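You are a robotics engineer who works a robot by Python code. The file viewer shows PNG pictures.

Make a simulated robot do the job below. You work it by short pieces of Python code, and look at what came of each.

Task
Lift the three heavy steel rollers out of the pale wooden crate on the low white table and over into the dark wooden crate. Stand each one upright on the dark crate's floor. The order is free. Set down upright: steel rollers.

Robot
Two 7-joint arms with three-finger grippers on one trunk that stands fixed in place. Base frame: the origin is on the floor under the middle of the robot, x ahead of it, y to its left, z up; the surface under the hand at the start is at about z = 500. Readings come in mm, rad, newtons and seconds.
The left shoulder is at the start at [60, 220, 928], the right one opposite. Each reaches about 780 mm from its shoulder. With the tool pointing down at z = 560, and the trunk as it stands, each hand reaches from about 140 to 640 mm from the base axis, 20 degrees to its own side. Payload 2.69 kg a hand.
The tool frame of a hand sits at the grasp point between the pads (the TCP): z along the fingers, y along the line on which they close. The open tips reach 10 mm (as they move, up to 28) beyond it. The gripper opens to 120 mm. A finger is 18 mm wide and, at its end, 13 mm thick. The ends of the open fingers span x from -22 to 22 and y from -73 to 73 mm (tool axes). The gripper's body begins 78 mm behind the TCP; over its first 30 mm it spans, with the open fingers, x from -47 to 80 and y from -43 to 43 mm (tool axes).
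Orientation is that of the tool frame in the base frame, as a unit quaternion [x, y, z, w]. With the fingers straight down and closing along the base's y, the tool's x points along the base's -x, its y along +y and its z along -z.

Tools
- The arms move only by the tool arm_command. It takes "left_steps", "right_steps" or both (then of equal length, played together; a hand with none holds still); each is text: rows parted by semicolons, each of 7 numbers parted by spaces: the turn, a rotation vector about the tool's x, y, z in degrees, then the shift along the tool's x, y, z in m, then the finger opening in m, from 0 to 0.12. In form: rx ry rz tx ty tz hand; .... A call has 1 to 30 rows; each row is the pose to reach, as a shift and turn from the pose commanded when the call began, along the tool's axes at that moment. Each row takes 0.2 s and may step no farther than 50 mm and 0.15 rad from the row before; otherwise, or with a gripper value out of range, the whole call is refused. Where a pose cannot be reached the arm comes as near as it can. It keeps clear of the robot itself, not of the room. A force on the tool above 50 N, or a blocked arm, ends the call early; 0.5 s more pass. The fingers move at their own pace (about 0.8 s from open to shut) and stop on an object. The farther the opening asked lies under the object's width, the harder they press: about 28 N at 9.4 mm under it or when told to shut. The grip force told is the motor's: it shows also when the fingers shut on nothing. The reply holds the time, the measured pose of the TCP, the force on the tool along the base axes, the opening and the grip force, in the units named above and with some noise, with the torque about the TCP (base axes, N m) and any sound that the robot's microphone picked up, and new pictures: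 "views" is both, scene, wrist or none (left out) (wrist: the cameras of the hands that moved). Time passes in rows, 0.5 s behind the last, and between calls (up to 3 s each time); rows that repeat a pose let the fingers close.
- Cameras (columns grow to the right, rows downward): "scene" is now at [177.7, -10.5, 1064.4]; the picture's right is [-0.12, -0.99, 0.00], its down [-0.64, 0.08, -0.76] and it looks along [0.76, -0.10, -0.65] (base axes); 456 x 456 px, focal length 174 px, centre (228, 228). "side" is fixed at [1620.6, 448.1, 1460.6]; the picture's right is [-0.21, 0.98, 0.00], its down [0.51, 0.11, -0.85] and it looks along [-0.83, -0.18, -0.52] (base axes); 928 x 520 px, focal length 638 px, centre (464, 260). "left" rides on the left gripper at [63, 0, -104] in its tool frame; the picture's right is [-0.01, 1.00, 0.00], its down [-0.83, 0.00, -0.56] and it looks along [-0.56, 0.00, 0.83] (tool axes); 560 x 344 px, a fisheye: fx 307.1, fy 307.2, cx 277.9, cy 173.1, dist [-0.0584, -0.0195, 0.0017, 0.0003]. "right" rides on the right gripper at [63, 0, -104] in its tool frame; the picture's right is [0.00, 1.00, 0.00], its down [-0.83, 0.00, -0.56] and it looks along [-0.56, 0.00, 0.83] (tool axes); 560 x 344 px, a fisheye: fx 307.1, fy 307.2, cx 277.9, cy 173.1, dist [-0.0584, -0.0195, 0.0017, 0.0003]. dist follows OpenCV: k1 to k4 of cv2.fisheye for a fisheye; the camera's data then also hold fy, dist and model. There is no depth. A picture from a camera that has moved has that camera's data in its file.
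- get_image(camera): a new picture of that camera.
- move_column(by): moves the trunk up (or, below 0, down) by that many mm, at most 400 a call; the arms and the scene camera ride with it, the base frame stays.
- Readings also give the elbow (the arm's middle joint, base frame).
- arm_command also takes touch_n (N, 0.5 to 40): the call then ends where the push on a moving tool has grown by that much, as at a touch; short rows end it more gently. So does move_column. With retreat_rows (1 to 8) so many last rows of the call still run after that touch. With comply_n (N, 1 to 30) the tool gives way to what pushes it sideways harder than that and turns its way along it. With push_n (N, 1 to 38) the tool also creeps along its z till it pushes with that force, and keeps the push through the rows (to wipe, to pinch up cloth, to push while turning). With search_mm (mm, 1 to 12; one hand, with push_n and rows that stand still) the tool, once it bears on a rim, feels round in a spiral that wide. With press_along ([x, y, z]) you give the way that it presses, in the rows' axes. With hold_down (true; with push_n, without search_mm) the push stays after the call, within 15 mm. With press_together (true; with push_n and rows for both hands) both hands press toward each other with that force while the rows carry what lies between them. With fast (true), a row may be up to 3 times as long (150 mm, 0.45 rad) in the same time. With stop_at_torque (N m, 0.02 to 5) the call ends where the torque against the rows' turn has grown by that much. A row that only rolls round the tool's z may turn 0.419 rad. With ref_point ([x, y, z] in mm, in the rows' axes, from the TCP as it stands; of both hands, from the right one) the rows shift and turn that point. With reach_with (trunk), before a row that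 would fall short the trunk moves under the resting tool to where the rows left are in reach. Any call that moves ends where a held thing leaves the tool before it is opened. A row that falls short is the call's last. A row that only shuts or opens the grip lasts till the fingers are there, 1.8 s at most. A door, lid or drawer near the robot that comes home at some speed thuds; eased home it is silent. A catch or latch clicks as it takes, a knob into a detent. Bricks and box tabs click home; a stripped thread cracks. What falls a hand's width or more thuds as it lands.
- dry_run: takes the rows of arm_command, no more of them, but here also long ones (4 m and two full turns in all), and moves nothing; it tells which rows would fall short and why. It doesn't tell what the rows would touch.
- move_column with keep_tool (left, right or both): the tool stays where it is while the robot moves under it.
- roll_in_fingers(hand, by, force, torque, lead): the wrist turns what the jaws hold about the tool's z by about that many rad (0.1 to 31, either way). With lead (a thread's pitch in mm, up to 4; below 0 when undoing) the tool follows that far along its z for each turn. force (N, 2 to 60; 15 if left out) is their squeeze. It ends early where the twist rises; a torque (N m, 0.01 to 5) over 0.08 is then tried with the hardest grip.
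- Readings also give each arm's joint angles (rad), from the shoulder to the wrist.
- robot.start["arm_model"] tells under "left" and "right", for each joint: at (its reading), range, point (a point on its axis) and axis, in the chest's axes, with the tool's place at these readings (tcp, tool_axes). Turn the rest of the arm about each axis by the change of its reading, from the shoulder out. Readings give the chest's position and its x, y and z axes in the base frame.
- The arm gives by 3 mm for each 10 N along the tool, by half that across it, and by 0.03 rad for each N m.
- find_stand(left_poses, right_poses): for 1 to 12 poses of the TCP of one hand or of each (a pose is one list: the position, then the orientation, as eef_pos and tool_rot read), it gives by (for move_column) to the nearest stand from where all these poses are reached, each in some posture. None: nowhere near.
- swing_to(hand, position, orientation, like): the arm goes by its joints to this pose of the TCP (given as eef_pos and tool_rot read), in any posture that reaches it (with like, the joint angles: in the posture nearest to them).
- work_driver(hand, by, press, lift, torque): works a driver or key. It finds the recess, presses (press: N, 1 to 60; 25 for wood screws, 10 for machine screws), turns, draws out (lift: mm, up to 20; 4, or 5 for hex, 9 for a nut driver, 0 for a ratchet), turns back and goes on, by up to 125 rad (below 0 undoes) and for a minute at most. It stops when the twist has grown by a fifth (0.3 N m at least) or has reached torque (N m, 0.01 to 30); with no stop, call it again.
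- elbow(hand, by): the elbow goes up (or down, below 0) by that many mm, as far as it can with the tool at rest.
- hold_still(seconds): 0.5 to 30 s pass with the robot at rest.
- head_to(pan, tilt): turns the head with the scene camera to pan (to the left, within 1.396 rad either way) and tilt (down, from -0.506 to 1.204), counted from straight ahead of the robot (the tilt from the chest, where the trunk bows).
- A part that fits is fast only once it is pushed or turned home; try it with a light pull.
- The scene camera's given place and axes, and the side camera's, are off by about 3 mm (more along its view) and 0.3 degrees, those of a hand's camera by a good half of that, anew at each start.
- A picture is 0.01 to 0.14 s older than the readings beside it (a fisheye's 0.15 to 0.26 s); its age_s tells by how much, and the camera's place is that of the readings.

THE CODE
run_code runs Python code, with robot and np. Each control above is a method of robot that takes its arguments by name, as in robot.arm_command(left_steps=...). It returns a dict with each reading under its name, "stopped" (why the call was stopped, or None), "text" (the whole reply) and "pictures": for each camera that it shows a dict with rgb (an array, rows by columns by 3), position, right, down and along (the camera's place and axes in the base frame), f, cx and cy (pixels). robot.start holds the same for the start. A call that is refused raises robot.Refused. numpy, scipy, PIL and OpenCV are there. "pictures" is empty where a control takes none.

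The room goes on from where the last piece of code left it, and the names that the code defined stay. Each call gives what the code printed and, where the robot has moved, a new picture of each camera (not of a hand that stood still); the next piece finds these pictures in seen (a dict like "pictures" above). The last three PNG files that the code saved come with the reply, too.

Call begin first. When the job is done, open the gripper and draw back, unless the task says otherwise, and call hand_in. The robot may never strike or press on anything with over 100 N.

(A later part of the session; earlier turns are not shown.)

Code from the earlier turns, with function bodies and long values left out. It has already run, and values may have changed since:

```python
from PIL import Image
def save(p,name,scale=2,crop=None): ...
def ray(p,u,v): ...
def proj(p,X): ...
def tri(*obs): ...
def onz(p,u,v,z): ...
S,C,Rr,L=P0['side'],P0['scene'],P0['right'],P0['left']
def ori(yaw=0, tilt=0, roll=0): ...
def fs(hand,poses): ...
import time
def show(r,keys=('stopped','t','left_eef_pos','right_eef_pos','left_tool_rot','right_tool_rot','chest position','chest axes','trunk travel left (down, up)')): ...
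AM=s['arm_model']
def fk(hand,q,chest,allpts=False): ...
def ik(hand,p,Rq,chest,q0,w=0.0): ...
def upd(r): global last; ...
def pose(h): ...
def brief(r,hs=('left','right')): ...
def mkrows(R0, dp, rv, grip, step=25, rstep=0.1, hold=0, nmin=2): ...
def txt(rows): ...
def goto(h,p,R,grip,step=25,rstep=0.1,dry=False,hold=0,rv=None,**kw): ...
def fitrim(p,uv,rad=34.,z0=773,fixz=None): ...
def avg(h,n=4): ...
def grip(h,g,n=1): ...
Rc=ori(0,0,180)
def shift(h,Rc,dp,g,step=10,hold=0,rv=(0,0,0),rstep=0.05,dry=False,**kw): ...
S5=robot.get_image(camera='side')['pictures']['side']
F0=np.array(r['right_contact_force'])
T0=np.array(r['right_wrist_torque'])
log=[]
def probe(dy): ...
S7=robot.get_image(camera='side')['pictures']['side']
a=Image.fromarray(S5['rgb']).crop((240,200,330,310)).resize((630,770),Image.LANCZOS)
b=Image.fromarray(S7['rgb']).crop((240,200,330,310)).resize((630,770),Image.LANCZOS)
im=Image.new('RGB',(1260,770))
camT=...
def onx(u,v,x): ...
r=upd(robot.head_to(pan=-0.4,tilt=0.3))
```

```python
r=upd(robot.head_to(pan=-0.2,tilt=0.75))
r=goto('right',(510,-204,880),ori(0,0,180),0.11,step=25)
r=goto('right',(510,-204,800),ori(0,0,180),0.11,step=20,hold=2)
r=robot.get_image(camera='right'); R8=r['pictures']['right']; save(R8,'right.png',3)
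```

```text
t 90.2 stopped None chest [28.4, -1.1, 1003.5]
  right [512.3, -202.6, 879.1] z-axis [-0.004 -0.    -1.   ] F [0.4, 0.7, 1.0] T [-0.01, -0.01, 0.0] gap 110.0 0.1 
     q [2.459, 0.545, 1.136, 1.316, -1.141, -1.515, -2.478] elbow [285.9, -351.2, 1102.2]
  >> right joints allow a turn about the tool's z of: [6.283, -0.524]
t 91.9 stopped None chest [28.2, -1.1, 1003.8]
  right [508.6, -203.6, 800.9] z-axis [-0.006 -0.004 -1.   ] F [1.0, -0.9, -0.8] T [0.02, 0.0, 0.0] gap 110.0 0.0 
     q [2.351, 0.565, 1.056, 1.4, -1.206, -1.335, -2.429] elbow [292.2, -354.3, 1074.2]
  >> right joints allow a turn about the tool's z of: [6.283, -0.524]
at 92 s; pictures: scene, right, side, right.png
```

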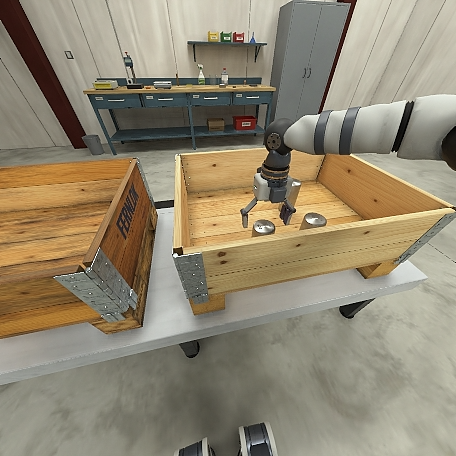

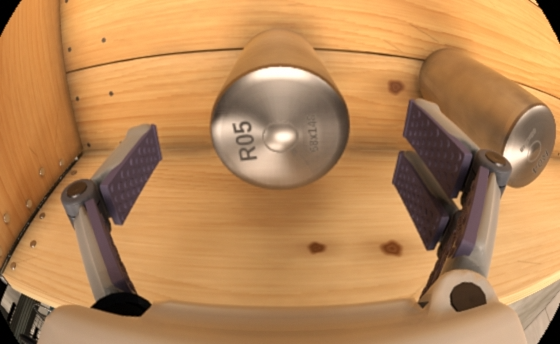

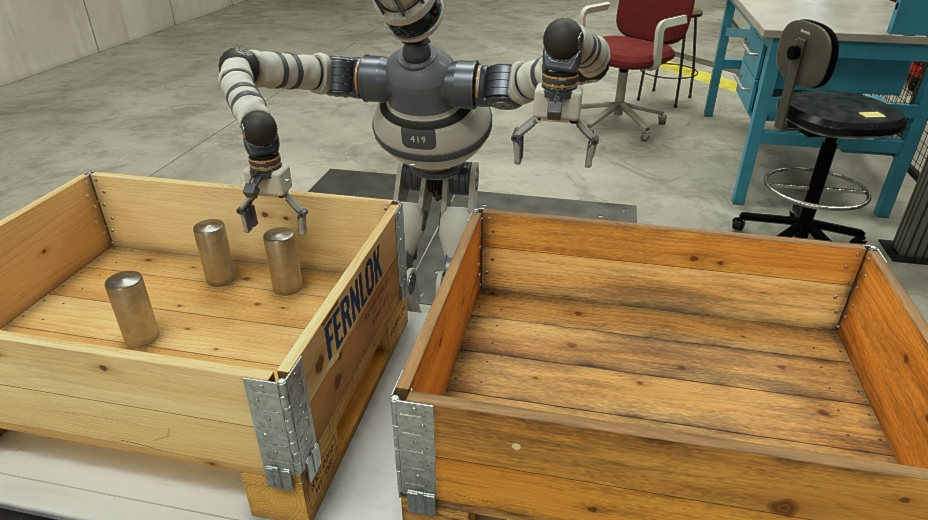

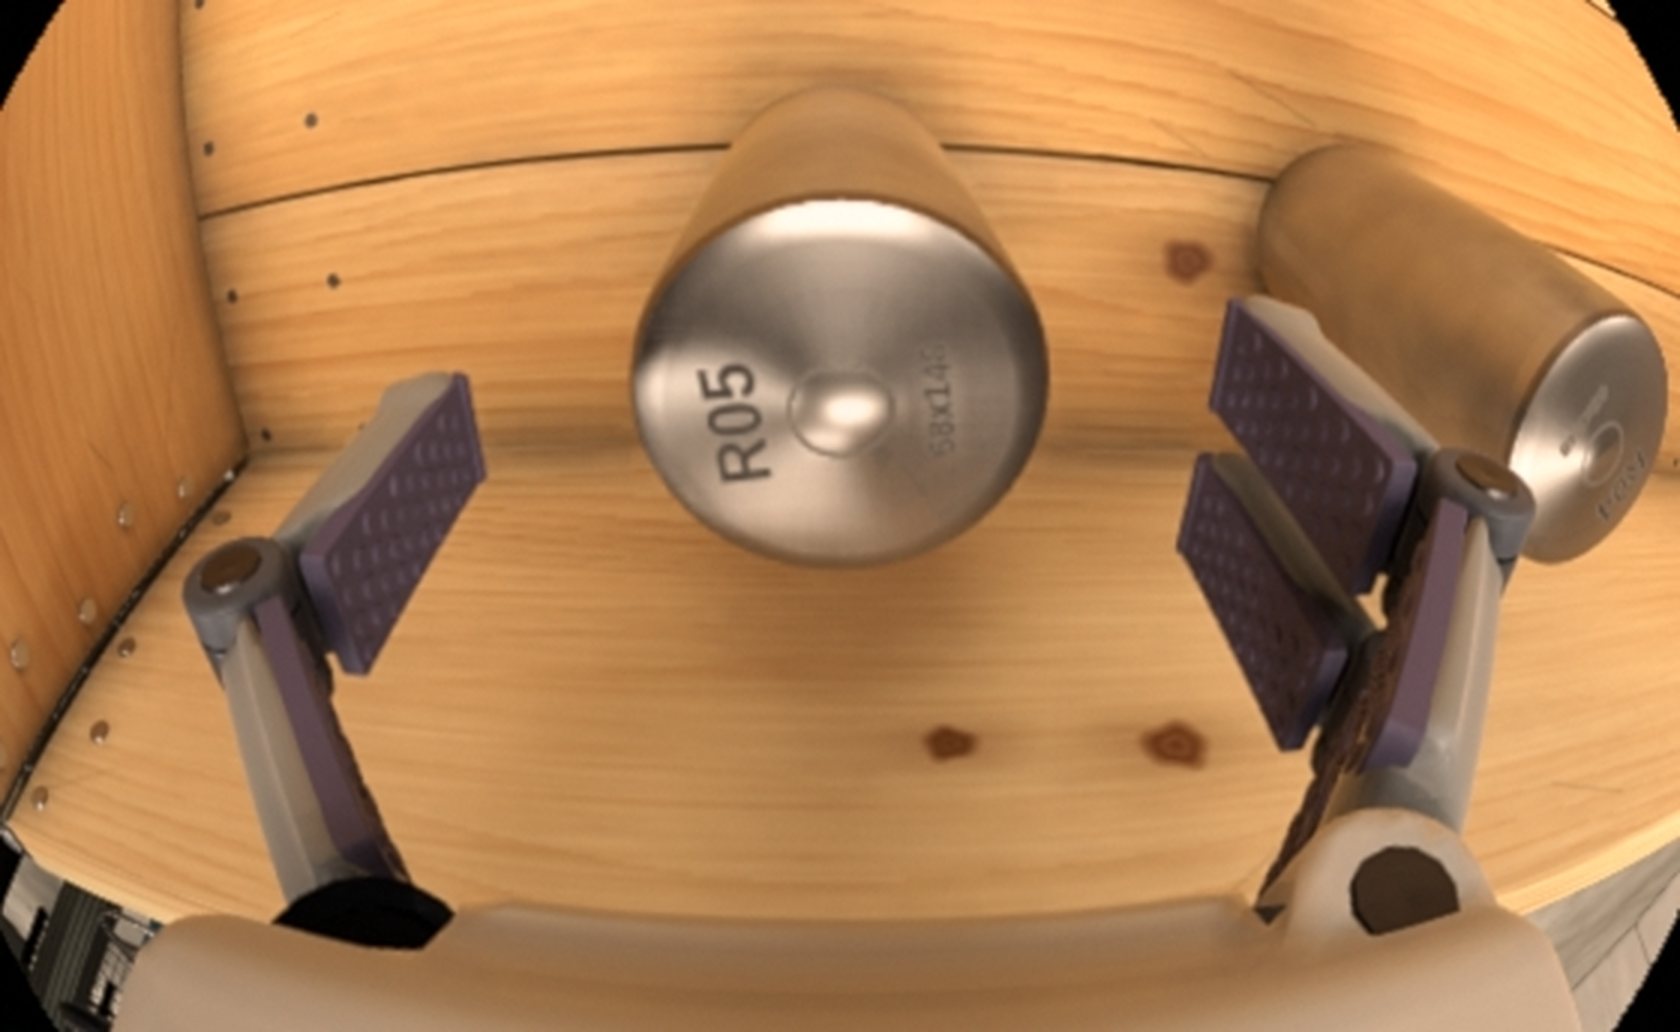

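```python
print(fitrim(R8,np.array([(632,385),(1049,378),(842,191),(842,567)])/3), onz(R8,841/3,410/3,777))
r=goto('right',(510,-204,718),ori(0,0,180),0.11,step=10,touch_n=6)
for g in (0.095,0.086,0.080,0.075,0.070):
    r=upd(robot.arm_command(right_steps='; '.join(['0 0 0 0 0 0 %.4f'%g]*3)))
    print(g,r['right_eef_pos'],r['right_contact_force'],r['right_finger_gap'],r['right_finger_force'],r['stopped'])
    if np.linalg.norm(r['right_contact_force'])>25: break
r=robot.get_image(camera='right'); save(r['pictures']['right'],'right.png',3)
save(robot.get_image(camera='side')['pictures']['side'],'cmp.png',7,(240,190,330,310))
```

```text
(array([ 508.4, -203.7,  772.1]), np.float64(0.06)) [ 508.5 -203.7  777. ]
t 95.9 stopped None chest [28.4, -1.2, 1004.6]
  right [512.5, -205.3, 717.7] z-axis [ 0.006  0.006 -1.   ] F [0.1, -0.3, -0.3] T [-0.03, 0.02, -0.01] gap 110.0 0.0 
     q [2.183, 0.55, 1.021, 1.374, -1.299, -1.173, -2.417] elbow [303.7, -350.2, 1032.7]
  >> right joints allow a turn about the tool's z of: [6.283, -0.524]
0.095 [512.3, -205.7, 717.8] [-0.6, -0.1, 1.4] 95.4 0.1 None
0.086 [512.3, -205.6, 717.8] [-0.1, -0.2, 0.1] 86.0 0.2 None
0.08 [512.3, -205.5, 717.8] [-0.7, 1.2, 0.6] 80.0 0.7 None
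0.075 [511.4, -204.9, 718.5] [1.7, 3.8, 0.2] 75.5 0.6 None
0.07 [511.3, -204.5, 718.7] [0.2, 4.4, 0.0] 73.1 8.3 None
at 102 s; pictures: scene, right, side, right.png, cmp.png
```

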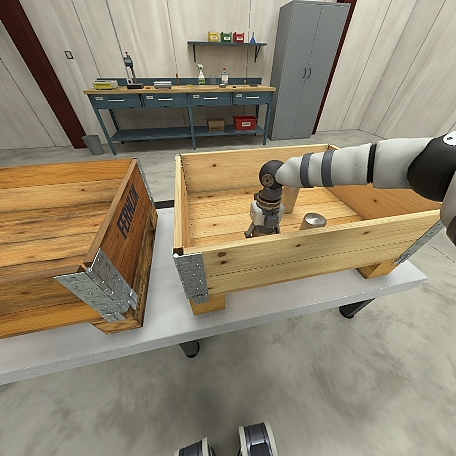

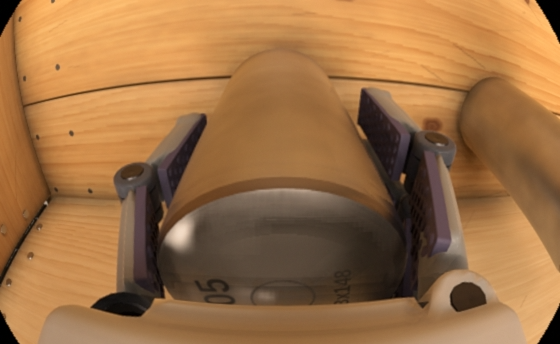

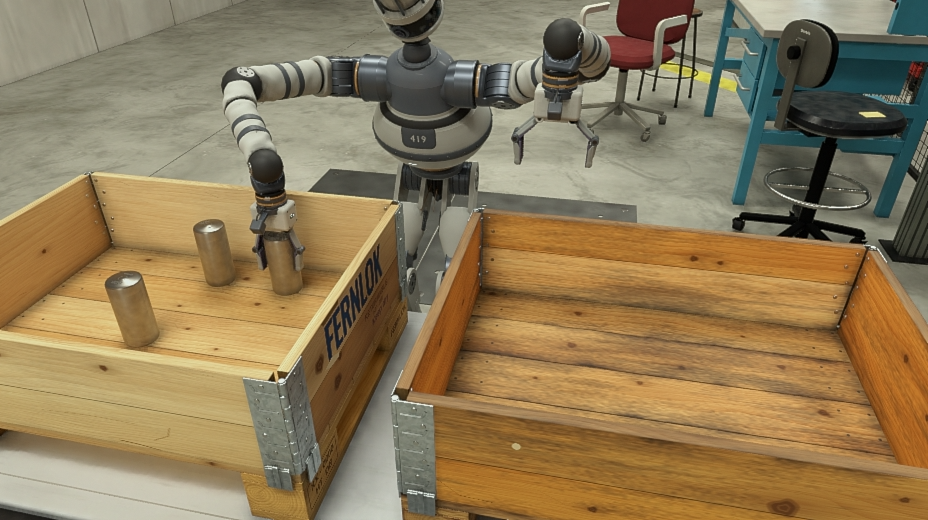

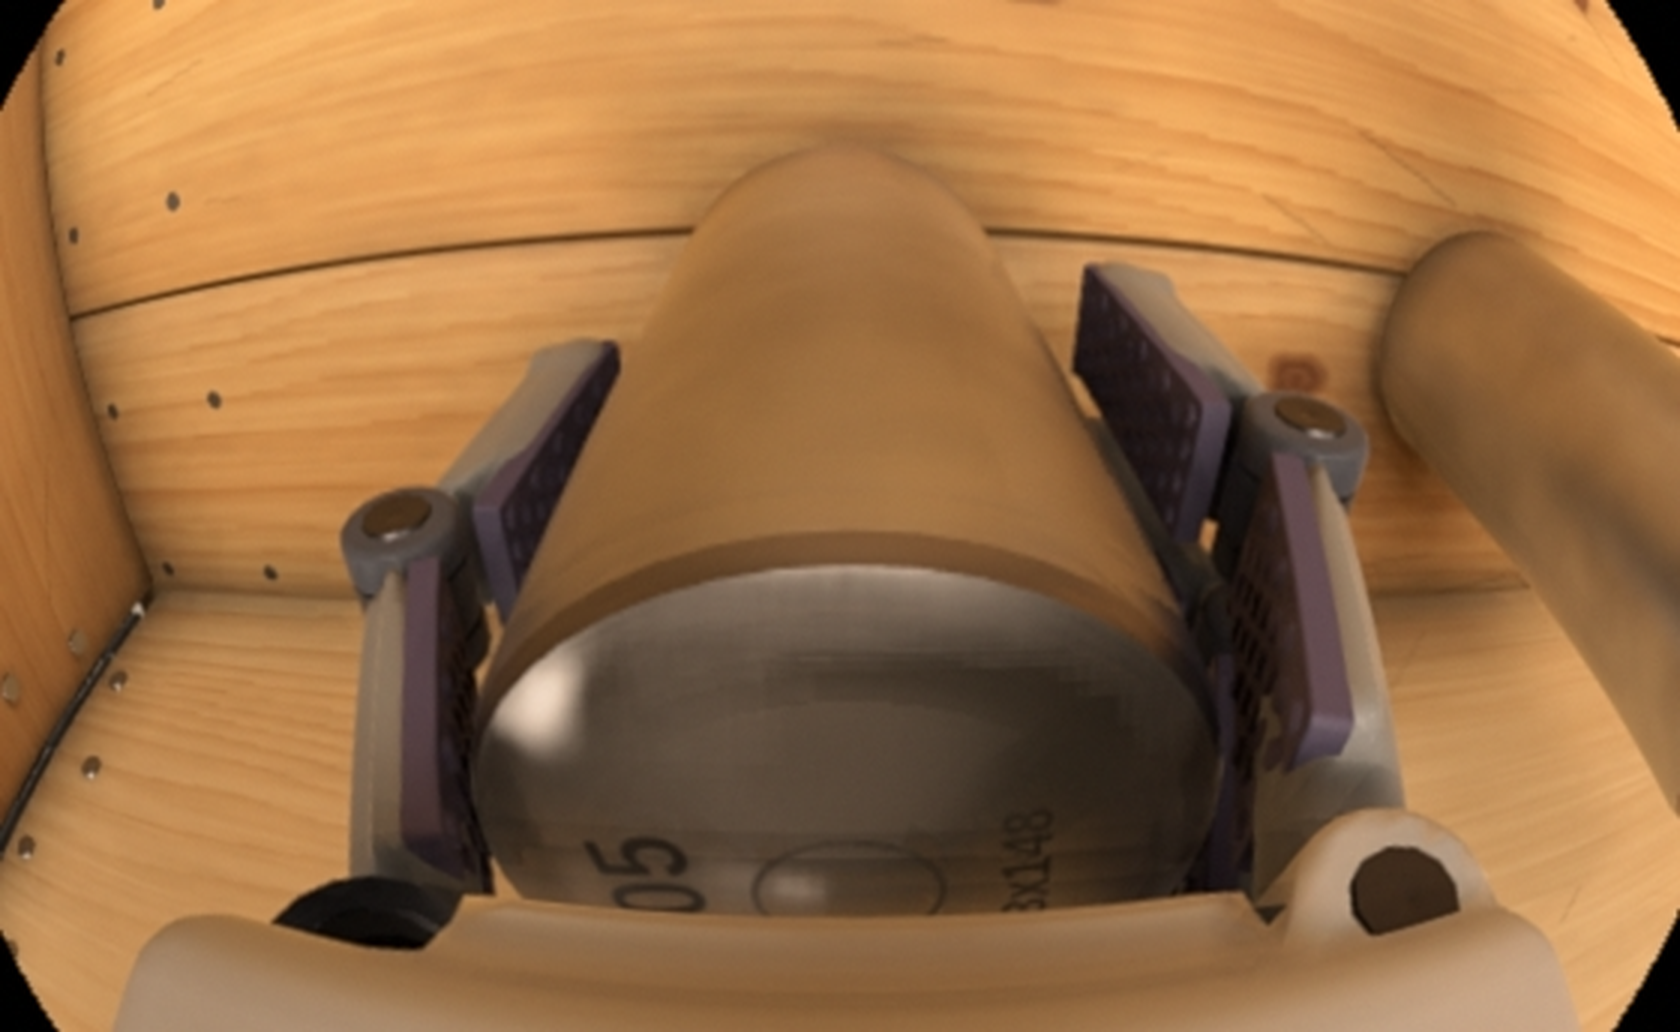

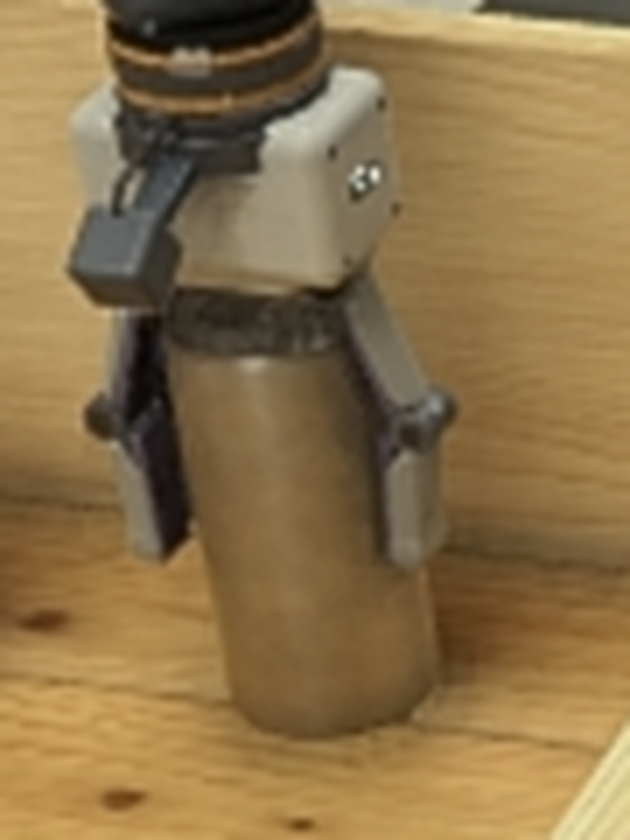

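```python
for g in (0.066,0.060,0.0):
    r=upd(robot.arm_command(right_steps='; '.join(['0 0 0 0 0 0 %.4f'%g]*3)))
    print(g,r['right_eef_pos'],r['right_contact_force'],r['right_finger_gap'],r['right_finger_force'],r['stopped'])
    if np.linalg.norm(r['right_contact_force'])>25: break
r=robot.get_image(camera='right'); save(r['pictures']['right'],'right.png',3)
```

```text
0.066 [511.3, -204.5, 718.7] [1.0, 3.8, -0.8] 72.4 15.1 None
0.06 [511.3, -204.5, 718.7] [1.3, 3.5, 0.1] 72.5 25.6 None
0.0 [511.3, -204.5, 718.7] [0.8, 3.0, -1.5] 72.5 25.5 None
at 105 s; pictures: scene, side, right.png
```

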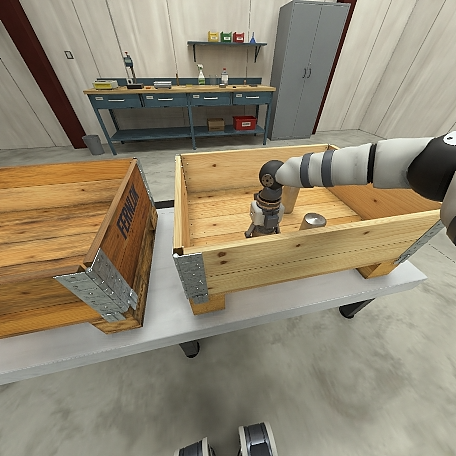

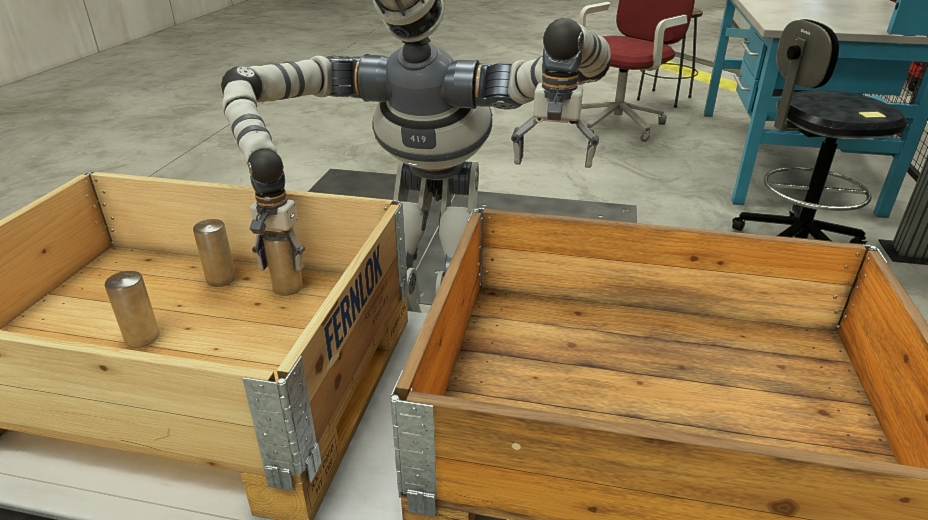

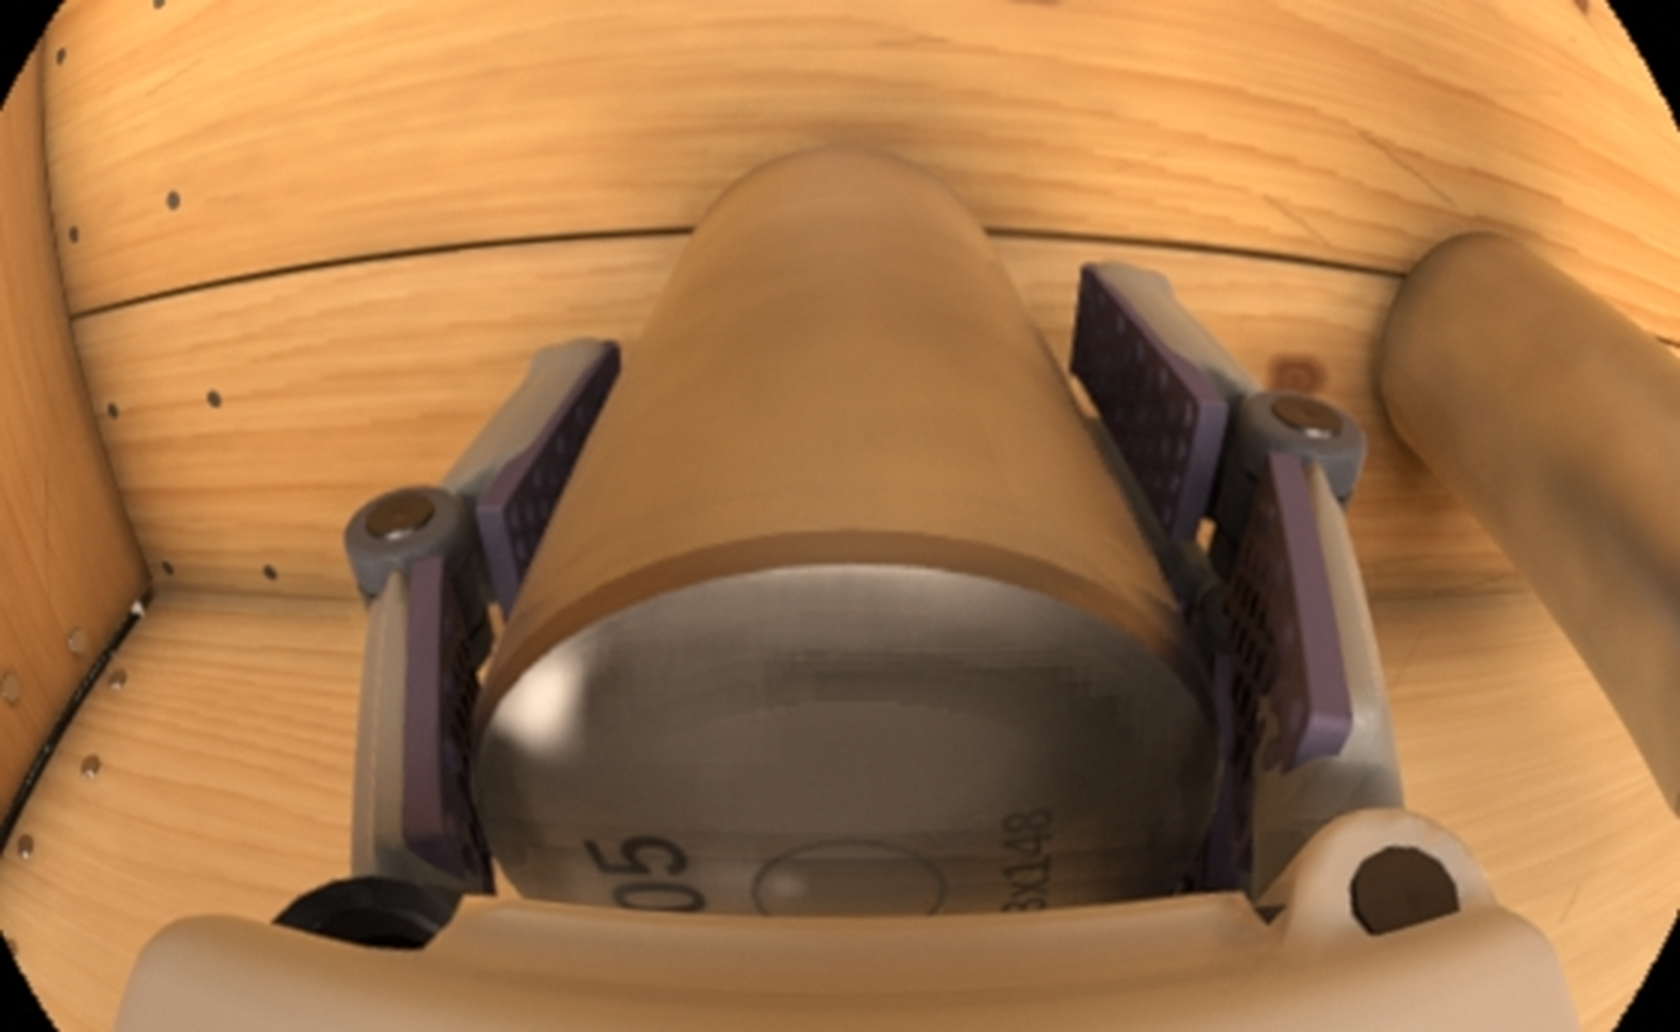

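```python
for i in range(8):
    rows=mkrows(Rc,np.array([0,0,2.5]),np.zeros(3),0.0,1.0,0.1,4)
    r=upd(robot.arm_command(right_steps=txt(rows)))
    print(i,r['right_eef_pos'],r['right_contact_force'],r['right_finger_gap'],r['right_finger_force'],r['stopped'])
    if r['stopped'] or r['right_eef_pos'][2]>724: break
```

```text
0 [511.4, -204.7, 719.0] [-0.3, 4.3, -3.6] 72.5 24.3 None
1 [511.4, -204.5, 720.2] [-0.4, 2.0, -7.8] 70.2 26.3 None
2 [511.5, -204.5, 720.7] [-0.1, 3.1, -12.2] 69.1 23.5 None
3 [512.2, -204.6, 722.2] [-2.1, 1.6, -15.2] 66.5 24.2 None
4 [512.3, -204.6, 722.2] [-2.6, 2.5, -19.3] 66.5 23.4 None
5 [512.2, -205.1, 723.5] [-1.4, 4.8, -23.2] 66.5 23.8 None
6 [512.8, -205.8, 728.2] [-1.5, 2.9, -23.1] 66.5 23.3 None
at 119 s; pictures: scene, right, side
```

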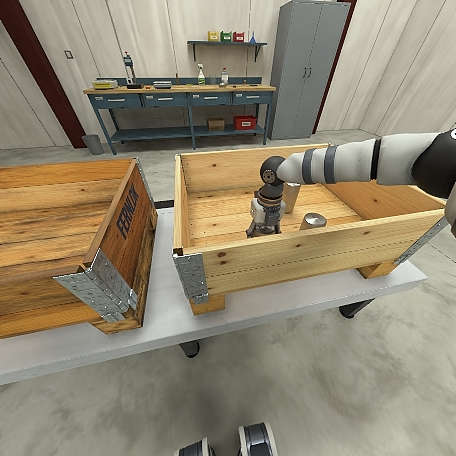

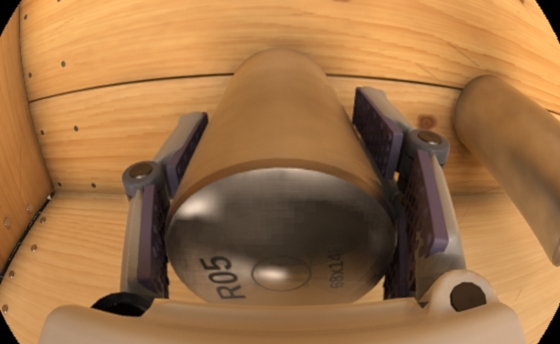

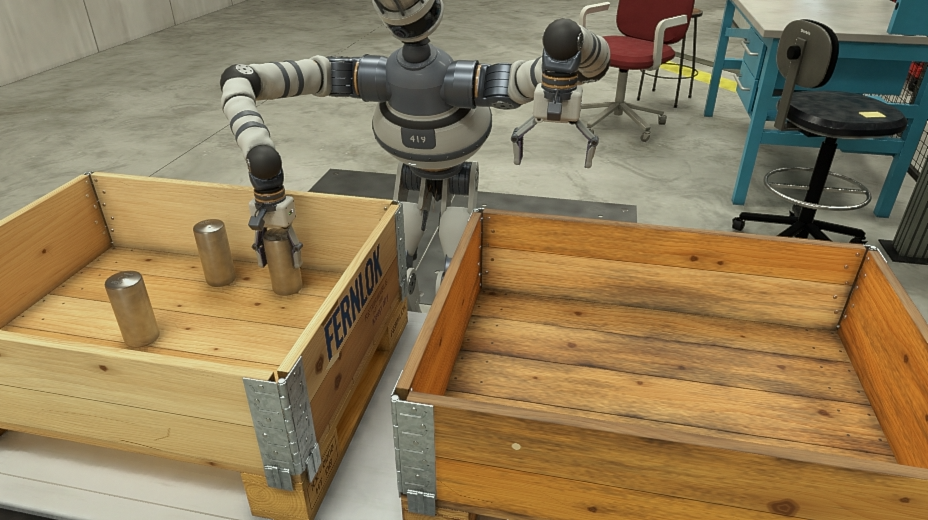

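```python
shift('right',Rc,(0,0,-9),0,step=2,hold=2)
grip('right',0.11,2)
avg('right',1)
r=goto('right',(510,-204,880),ori(0,0,180),0.11,step=20)
from scipy.optimize import minimize
def rod(a,t):
    K=np.array([[0,-a[2],a[1]],[a[2],0,-a[0]],[-a[1],a[0],0]]);return np.eye(3)+np.sin(t)*K+(1-np.cos(t))*K@K
Z={h:fk(h,np.zeros(7),((0,0,0),np.eye(3)),True) for h in ('left','right')}
Z={h:(z[0].round(1),z[1].round(0),z[2].round(1),z[3].round(0)) for h,z in Z.items()}
def chest_at(by):
    bs=[-100,0,70,130]; xs=[58,43.7,27,-9.7]; zs=[836,937.9,1007,1070.3]; ps=[39,30.6,22.9,9.9]
    return np.array([np.interp(by,bs,xs),0,np.interp(by,bs,zs)]),rod(np.array([0,1.,0]),np.radians(np.interp(by,bs,ps)))
def ffk(h,q,ch):
    tcp,Rt,P,A=Z[h]; t,Rm=ch[0].copy(),ch[1].copy(); pts=[]
    for i in range(7):
        pts.append(Rm@P[i]+t); Ri=rod(A[i],q[i]); t=t+Rm@(P[i]-Ri@P[i]); Rm=Rm@Ri
    return Rm@tcp+t,Rm@Rt,np.array(pts)
RIM=828;FLOOR=630
def crate(y0,y1,x0=403,x1=1001,w=21):
    return [((x0,y0,500),(x0+w,y1,RIM)),((x1-w,y0,500),(x1,y1,RIM)),((x0,y0,500),(x1,y0+w,RIM)),((x0,y1-w,500),(x1,y1,RIM)),((x0,y0,500),(x1,y1,FLOOR))]
BOX=np.array(crate(-752,50)+crate(213,1015)+[((320,-900,440),(1100,1200,500))],float)
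def sdf(P):
    c=(BOX[:,0]+BOX[:,1])/2;hh=(BOX[:,1]-BOX[:,0])/2
    d=np.abs(P[:,None,:]-c)-hh
    return (np.linalg.norm(np.maximum(d,0),axis=2)+np.minimum(d.max(2),0)).min(1)
def handspheres(gap=100):
    S_=[]
    for z in (-90,-105,-120,-138):
        for y in (-31,0,31):
            for x in (-22,22): S_.append((x,y,z,12))
        for y in (-8,8): S_.append((-35,y,z,12))
    for x in (50,70):
        for z in (-98,-115): S_.append((x,0,z,19))
    for z in (-160,-180,-200,-220): S_.append((0,0,z,36))
    g=gap/2
    for y,z in ((g+7,15),(g+7,0),(g+9,-15),(g+14,-32),((g+14+29)/2,-58)):
        S_+= [(0,-y,z,11),(13,y,z,11),(-13,y,z,11)]
    return np.array(S_,float)
HS=handspheres()
fr=np.linspace(0,1,13)
def spheres(h,q,ch,HS=HS):
    tcp,Rt,P=ffk(h,q,ch)
    fa=P[4][None]*(1-fr[:,None])+P[5][None]*fr[:,None]
    up=P[1][None]*(1-fr[::2,None])+P[3][None]*fr[::2,None]
    pts=np.vstack([HS[:,:3]@Rt.T+tcp,fa,up,(P[3]+P[4])[None]/2]); rad=np.r_[HS[:,3],np.interp(fr,[0,0.6,1],[44,43,37]),np.full(len(up),48),48]
    return pts,rad,tcp,Rt,P
def clear(h,q,ch,HS=HS):
    pts,rad,*_=spheres(h,q,ch,HS); return sdf(pts)-rad
rng=np.random.default_rng(0)
def best_side(h,t,by,region,zg=755,cam=1,tries=12,q4min=0.55):
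    lo,hi=np.array(AM[h]['range']).T; lo=lo+0.06;hi=hi-0.06; lo[3]=q4min
    ch=chest_at(by); best=None
    def eq(x):
        tcp,Rt,P=ffk(h,x[:7],ch); g=tcp-38*Rt[:,2]
        return np.array([Rt[2,0]-cam*np.sin(np.radians(t)),Rt[2,1],Rt[2,2]+np.cos(np.radians(t))])[[1,2]].tolist()+[(g[2]-zg)/200]
    def ineq(x):
        pts,rad,tcp,Rt,P=spheres(h,x[:7],ch); g=tcp-38*Rt[:,2]
        return np.r_[(sdf(pts)-rad)/100-x[7],(g[0]-region[0])/100,(region[1]-g[0])/100,(g[1]-region[2])/100,(region[3]-g[1])/100,cam*Rt[2,0]]
    for k in range(tries):
        q0=np.array([2.4,0.3,0.3,1.0,0,0,0])+rng.normal(size=7)*[0.2,0.3,0.4,0.2,1.5,0.6,1.5]
        o=minimize(lambda x:-x[7],np.r_[np.clip(q0,lo,hi),-0.5],method='SLSQP',bounds=list(zip(lo,hi))+[(-2,0.6)],constraints=[dict(type='eq',fun=eq),dict(type='ineq',fun=ineq)],options=dict(maxiter=80))
        if np.abs(eq(o.x)).max()<3e-3 and ineq(o.x).min()>-5e-3 and (best is None or o.x[7]>best[7]): best=o.x
    if best is None: return None
    tcp,Rt,P=ffk(h,best[:7],ch); g=tcp-38*Rt[:,2]
    return dict(clear=round(best[7]*100),roller=g.round(0).tolist(),head=round(np.degrees(np.arctan2(Rt[1,2],Rt[0,2]))),wrist=P[5].round(0).tolist(),q=best[:7].round(2).tolist())
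t0=time.time()
PALE=(470,900,-700,-10);DARK=(470,900,280,950)
for t in (60,70,80):
    for by in (0,70):
        print('left pale',t,by,best_side('left',t,by,PALE,tries=5))
print(time.time()-t0)
```

```text
t 120.9 stopped None chest [27.4, -0.5, 1005.3]
  right [512.8, -205.8, 728.3] z-axis [ 0.008  0.002 -1.   ] F [-0.4, -0.7, 3.5] T [0.03, 0.0, -0.13] gap 66.5 24.1 
     q [2.208, 0.548, 1.014, 1.381, -1.283, -1.182, -2.417] elbow [304.2, -355.5, 1039.6]
  >> right joints allow a turn about the tool's z of: [6.283, -0.524]
t 122.6 stopped None chest [27.7, -0.5, 1005.2]
  right [512.1, -206.0, 726.8] z-axis [ 0.008  0.002 -1.   ] F [0.4, -0.9, -0.2] T [0.01, -0.02, -0.01] gap 110.4 0.1 
     q [2.208, 0.552, 1.012, 1.382, -1.283, -1.18, -2.419] elbow [302.9, -351.3, 1039.4]
  >> right joints allow a turn about the tool's z of: [6.283, -0.524]
avg right [512.1, -206.0, 726.9] z [ 0.008  0.002 -1.   ] F [-0.7  0.3  0. ] T [-0.01  0.   -0.03] gap 110.4 0.2
t 125.5 stopped None chest [26.6, -0.3, 1005.8]
  right [511.0, -202.9, 878.0] z-axis [ 0.002  0.006 -1.   ] F [0.5, -0.4, 0.6] T [-0.02, 0.02, 0.0] gap 110.4 0.1 
     q [2.45, 0.555, 1.127, 1.33, -1.138, -1.496, -2.47] elbow [284.4, -352.2, 1105.4]
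  >> right joints allow a turn about the tool's z of: [6.283, -0.524]
left pale 60 0 {'clear': -20, 'roller': [472.0, -22.0, 755.0], 'head': -122, 'wrist': [556.0, 111.0, 846.0], 'q': [2.39, 0.01, 0.48, 1.05, 0.52, -1.31, 0.99]}
left pale 60 70 {'clear': 21, 'roller': [611.0, -148.0, 755.0], 'head': -43, 'wrist': [495.0, -41.0, 846.0], 'q': [1.99, -0.34, 0.53, 0.75, -0.44, 0.09, 2.93]}
left pale 70 0 {'clear': -20, 'roller': [699.0, -10.0, 755.0], 'head': -51, 'wrist': [590.0, 123.0, 817.0], 'q': [2.07, 0.07, 0.97, 0.64, 0.48, -0.38, 1.44]}
left pale 70 70 {'clear': -19, 'roller': [506.0, -11.0, 755.0], 'head': -90, 'wrist': [507.0, 160.0, 817.0], 'q': [2.11, 0.08, 0.36, 1.16, 1.11, -1.0, 0.7]}
left pale 80 0 {'clear': -41, 'roller': [470.0, -141.0, 755.0], 'head': -75, 'wrist': [423.0, 33.0, 787.0], 'q': [1.82, 0.31, 1.45, 1.6, -0.86, 0.03, 2.16]}
left pale 80 70 {'clear': -26, 'roller': [647.0, -37.0, 755.0], 'head': -7, 'wrist': [469.0, -15.0, 787.0], 'q': [1.95, -0.34, 0.37, 0.9, -2.79, -0.85, -0.58]}
16.56477665901184
at 125 s; pictures: scene, right, side
```

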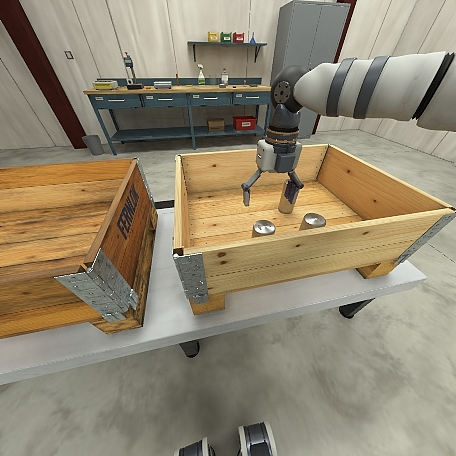

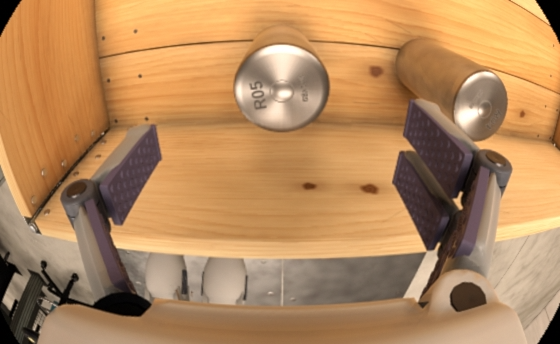

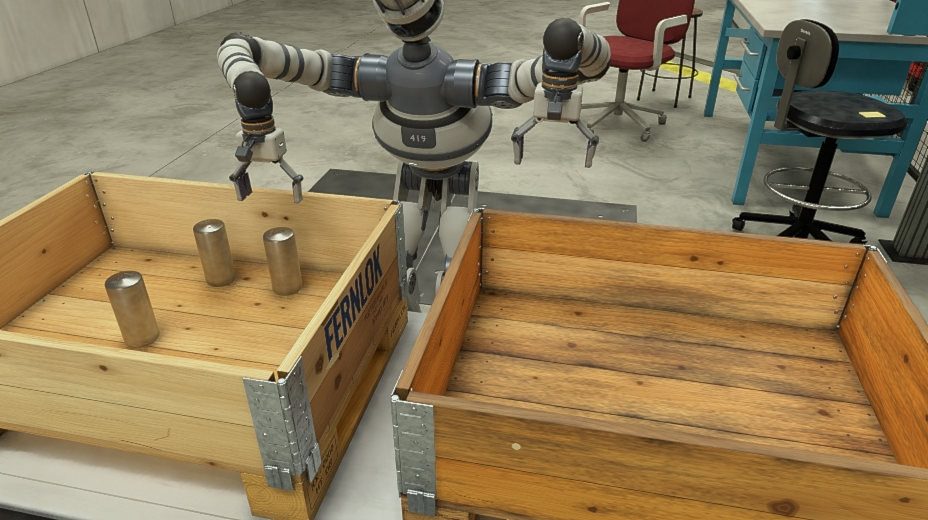

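```python
E0=np.array([-28.3,0,-291.2]);F0v=np.array([28.3,0,-268.8])
Lu,Lf=np.linalg.norm(E0),np.linalg.norm(F0v);q4s=np.arctan(28.3/291.2)+np.arctan(28.3/268.8)
RNG=np.array(AM['left']['range'])
def aik(h,p,Rt,ch,psis,margin=0.03):
    # returns list of (psi,q) within limits; psi=0: elbow highest, >0 outward
    sg=1 if h=='left' else -1
    Sh=ch[1]@np.array([20,220.2*sg,0])+ch[0]; W=p-220.3*Rt[:,2]; d=W-Sh; D=np.linalg.norm(d)
    c=(D*D-Lu*Lu-Lf*Lf)/(2*Lu*Lf)
    if c>1: return []
    q4=q4s+np.arccos(c); R4=rod(np.array([0,1.,0]),q4); w=E0+R4@F0v
    u0=w/np.linalg.norm(w); e0=E0-u0*(E0@u0); e0/=np.linalg.norm(e0); B0=np.c_[u0,e0,np.cross(u0,e0)]
    u=d/D; up=np.array([0,0,1.])-u*u[2]; up/=np.linalg.norm(up); out=np.cross(up,u)*sg
    res=[]
    for psi in psis:
        e=up*np.cos(psi)+out*np.sin(psi); R3=np.c_[u,e,np.cross(u,e)]@B0.T; M=ch[1].T@R3
        b=np.arcsin(-M[1,2]); a=np.arctan2(M[0,2],M[2,2]); g=np.arctan2(M[1,0],M[1,1])  # M=Ry(a)Rx(b)Rz(g)
        q1=-a
        if q1<-1.3: q1+=2*np.pi
        q2=b*sg;q3=g*sg
        N=(R3@R4).T@Rt@Z[h][1].T  # =Rz(sg q5) Ry(-q6) Rz(sg q7)
        for s6 in (1,-1):
            be=s6*np.arccos(np.clip(N[2,2],-1,1)); al=np.arctan2(s6*N[1,2],s6*N[0,2]); ga=np.arctan2(s6*N[2,1],-s6*N[2,0])
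            q=np.array([q1,q2,q3,q4,al*sg,-be,ga*sg])
            if (q>RNG[:,0]+margin).all() and (q<RNG[:,1]-margin).all(): res.append((psi,q))
    return res
ch=chest_at(70); Rt=ori(-43,60,180).as_matrix(); p=np.array([630,-165,735.])
for psi,q in aik('left',p,Rt,ch,np.radians([0,30,60])): print(round(psi,2),q.round(2),ffk('left',q,ch)[0].round(0),np.abs(ffk('left',q,ch)[1]-Rt).max().round(3))
p0,R0=pose('right')
for psi,q in aik('right',p0,R0.as_matrix(),ch,np.radians([0,30,60])): print(round(psi,2),q.round(2),ffk('right',q,ch)[0].round(0))
def scan(h,t,by,xs,ys,heads,zg=755,top=3):
    ch=chest_at(by); out=[]
    for x in xs:
        for y in ys:
            W=np.array([x,y,zg+182*np.cos(np.radians(t))])
            for hd in heads:
                Rt=ori(hd,t,180).as_matrix(); p=W+220.3*Rt[:,2]
                hc=(sdf(HS[:,:3]@Rt.T+p)-HS[:,3]).min()
                if hc<0: continue
                for psi,q in aik(h,p,Rt,ch,np.radians([-15,0,15,30,45,60])):
                    if q[3]<0.55: continue
                    out.append((round(clear(h,q,ch).min()),(p-38*Rt[:,2]).round(0)[:2].tolist(),hd,W.round(0).tolist(),round(np.degrees(psi)),q.round(2).tolist()))
    out.sort(key=lambda a:-a[0]); return out[:top]
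t0=time.time()
for t in (60,70,75,80):
    for by in (0,35,70):
        print('L pale',t,by,scan('left',t,by,range(470,570,20),range(-110,-10,15),(-75,-45,-15),top=1))
for t in (60,70,80,90):
    for by in (0,70):
        print('L dark',t,by,scan('left',t,by,range(470,610,20),range(290,400,40),(0,30,60),top=1))
print(time.time()-t0)
```

```text
0.52 [ 2.03 -0.33  0.52  0.83  2.73 -0.13 -0.22] [ 630. -165.  735.] 0.0
0.52 [ 2.03 -0.33  0.52  0.83 -0.41  0.13  2.93] [ 630. -165.  735.] 0.0
1.05 [ 1.89 -0.18  0.97  0.83 -2.47 -0.17 -1.78] [ 630. -165.  735.] 0.0
1.05 [ 1.89 -0.18  0.97  0.83  0.67  0.17  1.36] [ 630. -165.  735.] 0.0
0.52 [ 2.74  0.28  0.46  1.33 -0.55 -1.18 -2.75] [ 511. -203.  878.]
0.52 [2.74 0.28 0.46 1.33 2.59 1.18 0.39] [ 511. -203.  878.]
1.05 [ 2.52  0.51  0.97  1.33 -1.03 -1.41 -2.51] [ 511. -203.  878.]
1.05 [2.52 0.51 0.97 1.33 2.12 1.41 0.63] [ 511. -203.  878.]
L pale 60 0 [(25, [551.0, -217.0], -75, [510.0, -65.0, 846.0], 30, [2.3, -0.37, 0.6, 0.8, 0.8, -0.44, 1.48])]
L pale 60 35 [(24, [551.0, -202.0], -75, [510.0, -50.0, 846.0], 30, [2.13, -0.36, 0.54, 0.73, 0.85, -0.48, 1.4])]
L pale 60 70 [(19, [531.0, -202.0], -75, [490.0, -50.0, 846.0], 30, [2.0, -0.37, 0.51, 0.74, 0.99, -0.45, 1.23])]
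L pale 70 0 [(2, [534.0, -215.0], -75, [490.0, -50.0, 817.0], 30, [2.32, -0.32, 0.59, 1.0, 1.47, -0.48, 0.8])]
L pale 70 35 [(0, [534.0, -215.0], -75, [490.0, -50.0, 817.0], 30, [2.12, -0.35, 0.53, 0.85, 1.4, -0.52, 0.85])]
L pale 70 70 [(-1, [534.0, -200.0], -75, [490.0, -35.0, 817.0], 30, [1.93, -0.35, 0.48, 0.72, 1.35, -0.57, 0.88])]
L pale 75 0 [(-8, [536.0, -220.0], -75, [490.0, -50.0, 802.0], 30, [2.27, -0.33, 0.57, 0.97, 1.59, -0.56, 0.68])]
L pale 75 35 [(-11, [536.0, -220.0], -75, [490.0, -50.0, 802.0], 30, [2.07, -0.37, 0.51, 0.79, 1.52, -0.59, 0.75])]
L pale 75 70 [(-14, [536.0, -205.0], -75, [490.0, -35.0, 802.0], 30, [1.87, -0.37, 0.45, 0.64, 1.43, -0.64, 0.82])]
L pale 80 0 [(-18, [536.0, -223.0], -75, [490.0, -50.0, 787.0], 30, [2.23, -0.34, 0.55, 0.93, 1.69, -0.64, 0.6])]
L pale 80 35 [(-21, [536.0, -208.0], -75, [490.0, -35.0, 787.0], 30, [2.05, -0.34, 0.5, 0.82, 1.63, -0.69, 0.63])]
L pale 80 70 [(-28, [516.0, -193.0], -75, [470.0, -20.0, 787.0], 30, [1.92, -0.31, 0.46, 0.87, 1.69, -0.74, 0.51])]
L dark 60 0 [(58, [707.0, 409.0], 30, [570.0, 330.0, 846.0], 0, [2.4, 0.2, -0.06, 0.92, -1.88, -0.28, -1.09])]
L dark 60 70 [(53, [687.0, 409.0], 30, [550.0, 330.0, 846.0], -15, [2.05, 0.12, -0.26, 0.79, -2.03, -0.21, -0.69])]
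L dark 70 0 [(39, [718.0, 416.0], 30, [570.0, 330.0, 817.0], -15, [2.3, 0.1, -0.28, 0.86, -2.3, -0.33, -0.44])]
L dark 70 70 [(30, [698.0, 416.0], 30, [550.0, 330.0, 817.0], -15, [1.94, 0.13, -0.24, 0.67, -2.29, -0.37, -0.44])]
L dark 80 0 [(19, [640.0, 485.0], 60, [550.0, 330.0, 787.0], -15, [2.29, 0.1, -0.27, 0.98, 1.31, 0.81, 2.5])]
L dark 80 70 [(8, [685.0, 380.0], 30, [530.0, 290.0, 787.0], 0, [1.97, 0.14, 0.0, 0.85, -2.57, -0.75, -0.37])]
L dark 90 0 [(1, [708.0, 381.0], 30, [550.0, 290.0, 755.0], 0, [2.23, 0.14, -0.02, 0.96, -2.64, -0.9, -0.33])]
L dark 90 70 [(-15, [668.0, 381.0], 30, [510.0, 290.0, 755.0], -15, [1.91, 0.04, -0.23, 0.89, -2.53, -0.93, -0.14])]
7.455730438232422
at 125 s; pictures: none, as the robot has not moved
```

```python
def lowest(by,gap,level,tries=14):
    h='right'; HSg=handspheres(gap)
    lo,hi=RNG.T; lo=lo+0.01;hi=hi-0.01; lo[3]=0.3; ch=chest_at(by); best=None
    def tip(q):
        tcp,Rt,P=ffk(h,q,ch); return tcp+25*Rt[:,2],Rt
    def ineq(q):
        pts,rad,tcp,Rt,P=spheres(h,q,ch,HSg); g=tcp+25*Rt[:,2]
        return np.r_[(sdf(pts)-rad-2)/100,(g[0]-440)/100,(g[1]-250)/100]
    cons=[dict(type='ineq',fun=ineq)]
    if level: cons.append(dict(type='eq',fun=lambda q:tip(q)[1][2,1]))
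    for k in range(tries):
        Rt=ori(rng.uniform(45,70),rng.uniform(55,80),180 if level else rng.choice([90,180,-90])).as_matrix()
        W=np.array([385,150,rng.uniform(930,990)])
        sol=aik(h,W+220.3*Rt[:,2],Rt,ch,np.radians([60,75,90,105,120]),margin=0.0)
        if not sol: continue
        q0=sol[rng.integers(len(sol))][1]
        o=minimize(lambda q:tip(q)[0][2]/100,np.clip(q0,lo,hi),method='SLSQP',bounds=list(zip(lo,hi)),constraints=cons,options=dict(maxiter=80))
        if ineq(o.x).min()>-5e-3 and (not level or abs(tip(o.x)[1][2,1])<0.01) and (best is None or o.fun<best.fun): best=o
    if best is None: return None
    tcp,Rt,P=ffk(h,best.x,ch)
    return 'tip',tip(best.x)[0].round(0).tolist(),'z',Rt[:,2].round(2).tolist(),'wrist',P[5].round(0).tolist(),best.x.round(2).tolist()
t0=time.time()
for by in (-100,-50,0,40):
    print(by,'grip',lowest(by,70,True,6)); print(by,'closed',lowest(by,0,False,6))
print(time.time()-t0)
```

```text
-100 grip ('tip', [497.0, 323.0, 788.0], 'z', [0.25, 0.68, -0.69], 'wrist', [437.0, 155.0, 957.0], [2.6, -0.39, 1.57, 0.79, 1.92, 0.89, -0.03])
-100 closed ('tip', [475.0, 295.0, 770.0], 'z', [0.22, 0.55, -0.81], 'wrist', [421.0, 160.0, 968.0], [2.65, -0.39, 1.56, 0.83, -1.23, -1.06, 2.59])
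-50 grip ('tip', [498.0, 323.0, 786.0], 'z', [0.29, 0.65, -0.7], 'wrist', [427.0, 164.0, 958.0], [2.4, -0.39, 1.58, 0.86, -1.47, -0.86, -2.99])
-50 closed ('tip', [474.0, 295.0, 768.0], 'z', [0.2, 0.54, -0.82], 'wrist', [425.0, 164.0, 969.0], [2.43, -0.39, 1.57, 0.86, 1.78, 1.04, -0.57])
0 grip ('tip', [496.0, 322.0, 785.0], 'z', [0.23, 0.67, -0.71], 'wrist', [440.0, 158.0, 959.0], [2.19, -0.39, 1.57, 0.82, 1.68, 0.82, -0.04])
0 closed ('tip', [473.0, 294.0, 767.0], 'z', [0.2, 0.53, -0.83], 'wrist', [425.0, 165.0, 970.0], [2.22, -0.39, 1.58, 0.87, -1.51, -1.01, 2.58])
40 grip ('tip', [495.0, 307.0, 788.0], 'z', [0.19, 0.64, -0.75], 'wrist', [448.0, 150.0, 971.0], [2.03, -0.39, 1.57, 0.75, 1.7, 0.85, -0.19])
40 closed ('tip', [476.0, 294.0, 769.0], 'z', [0.23, 0.53, -0.82], 'wrist', [420.0, 164.0, 969.0], [2.02, -0.39, 1.59, 0.87, -1.65, -0.97, 2.6])
14.142165899276733
at 125 s; pictures: none, as the robot has not moved
```

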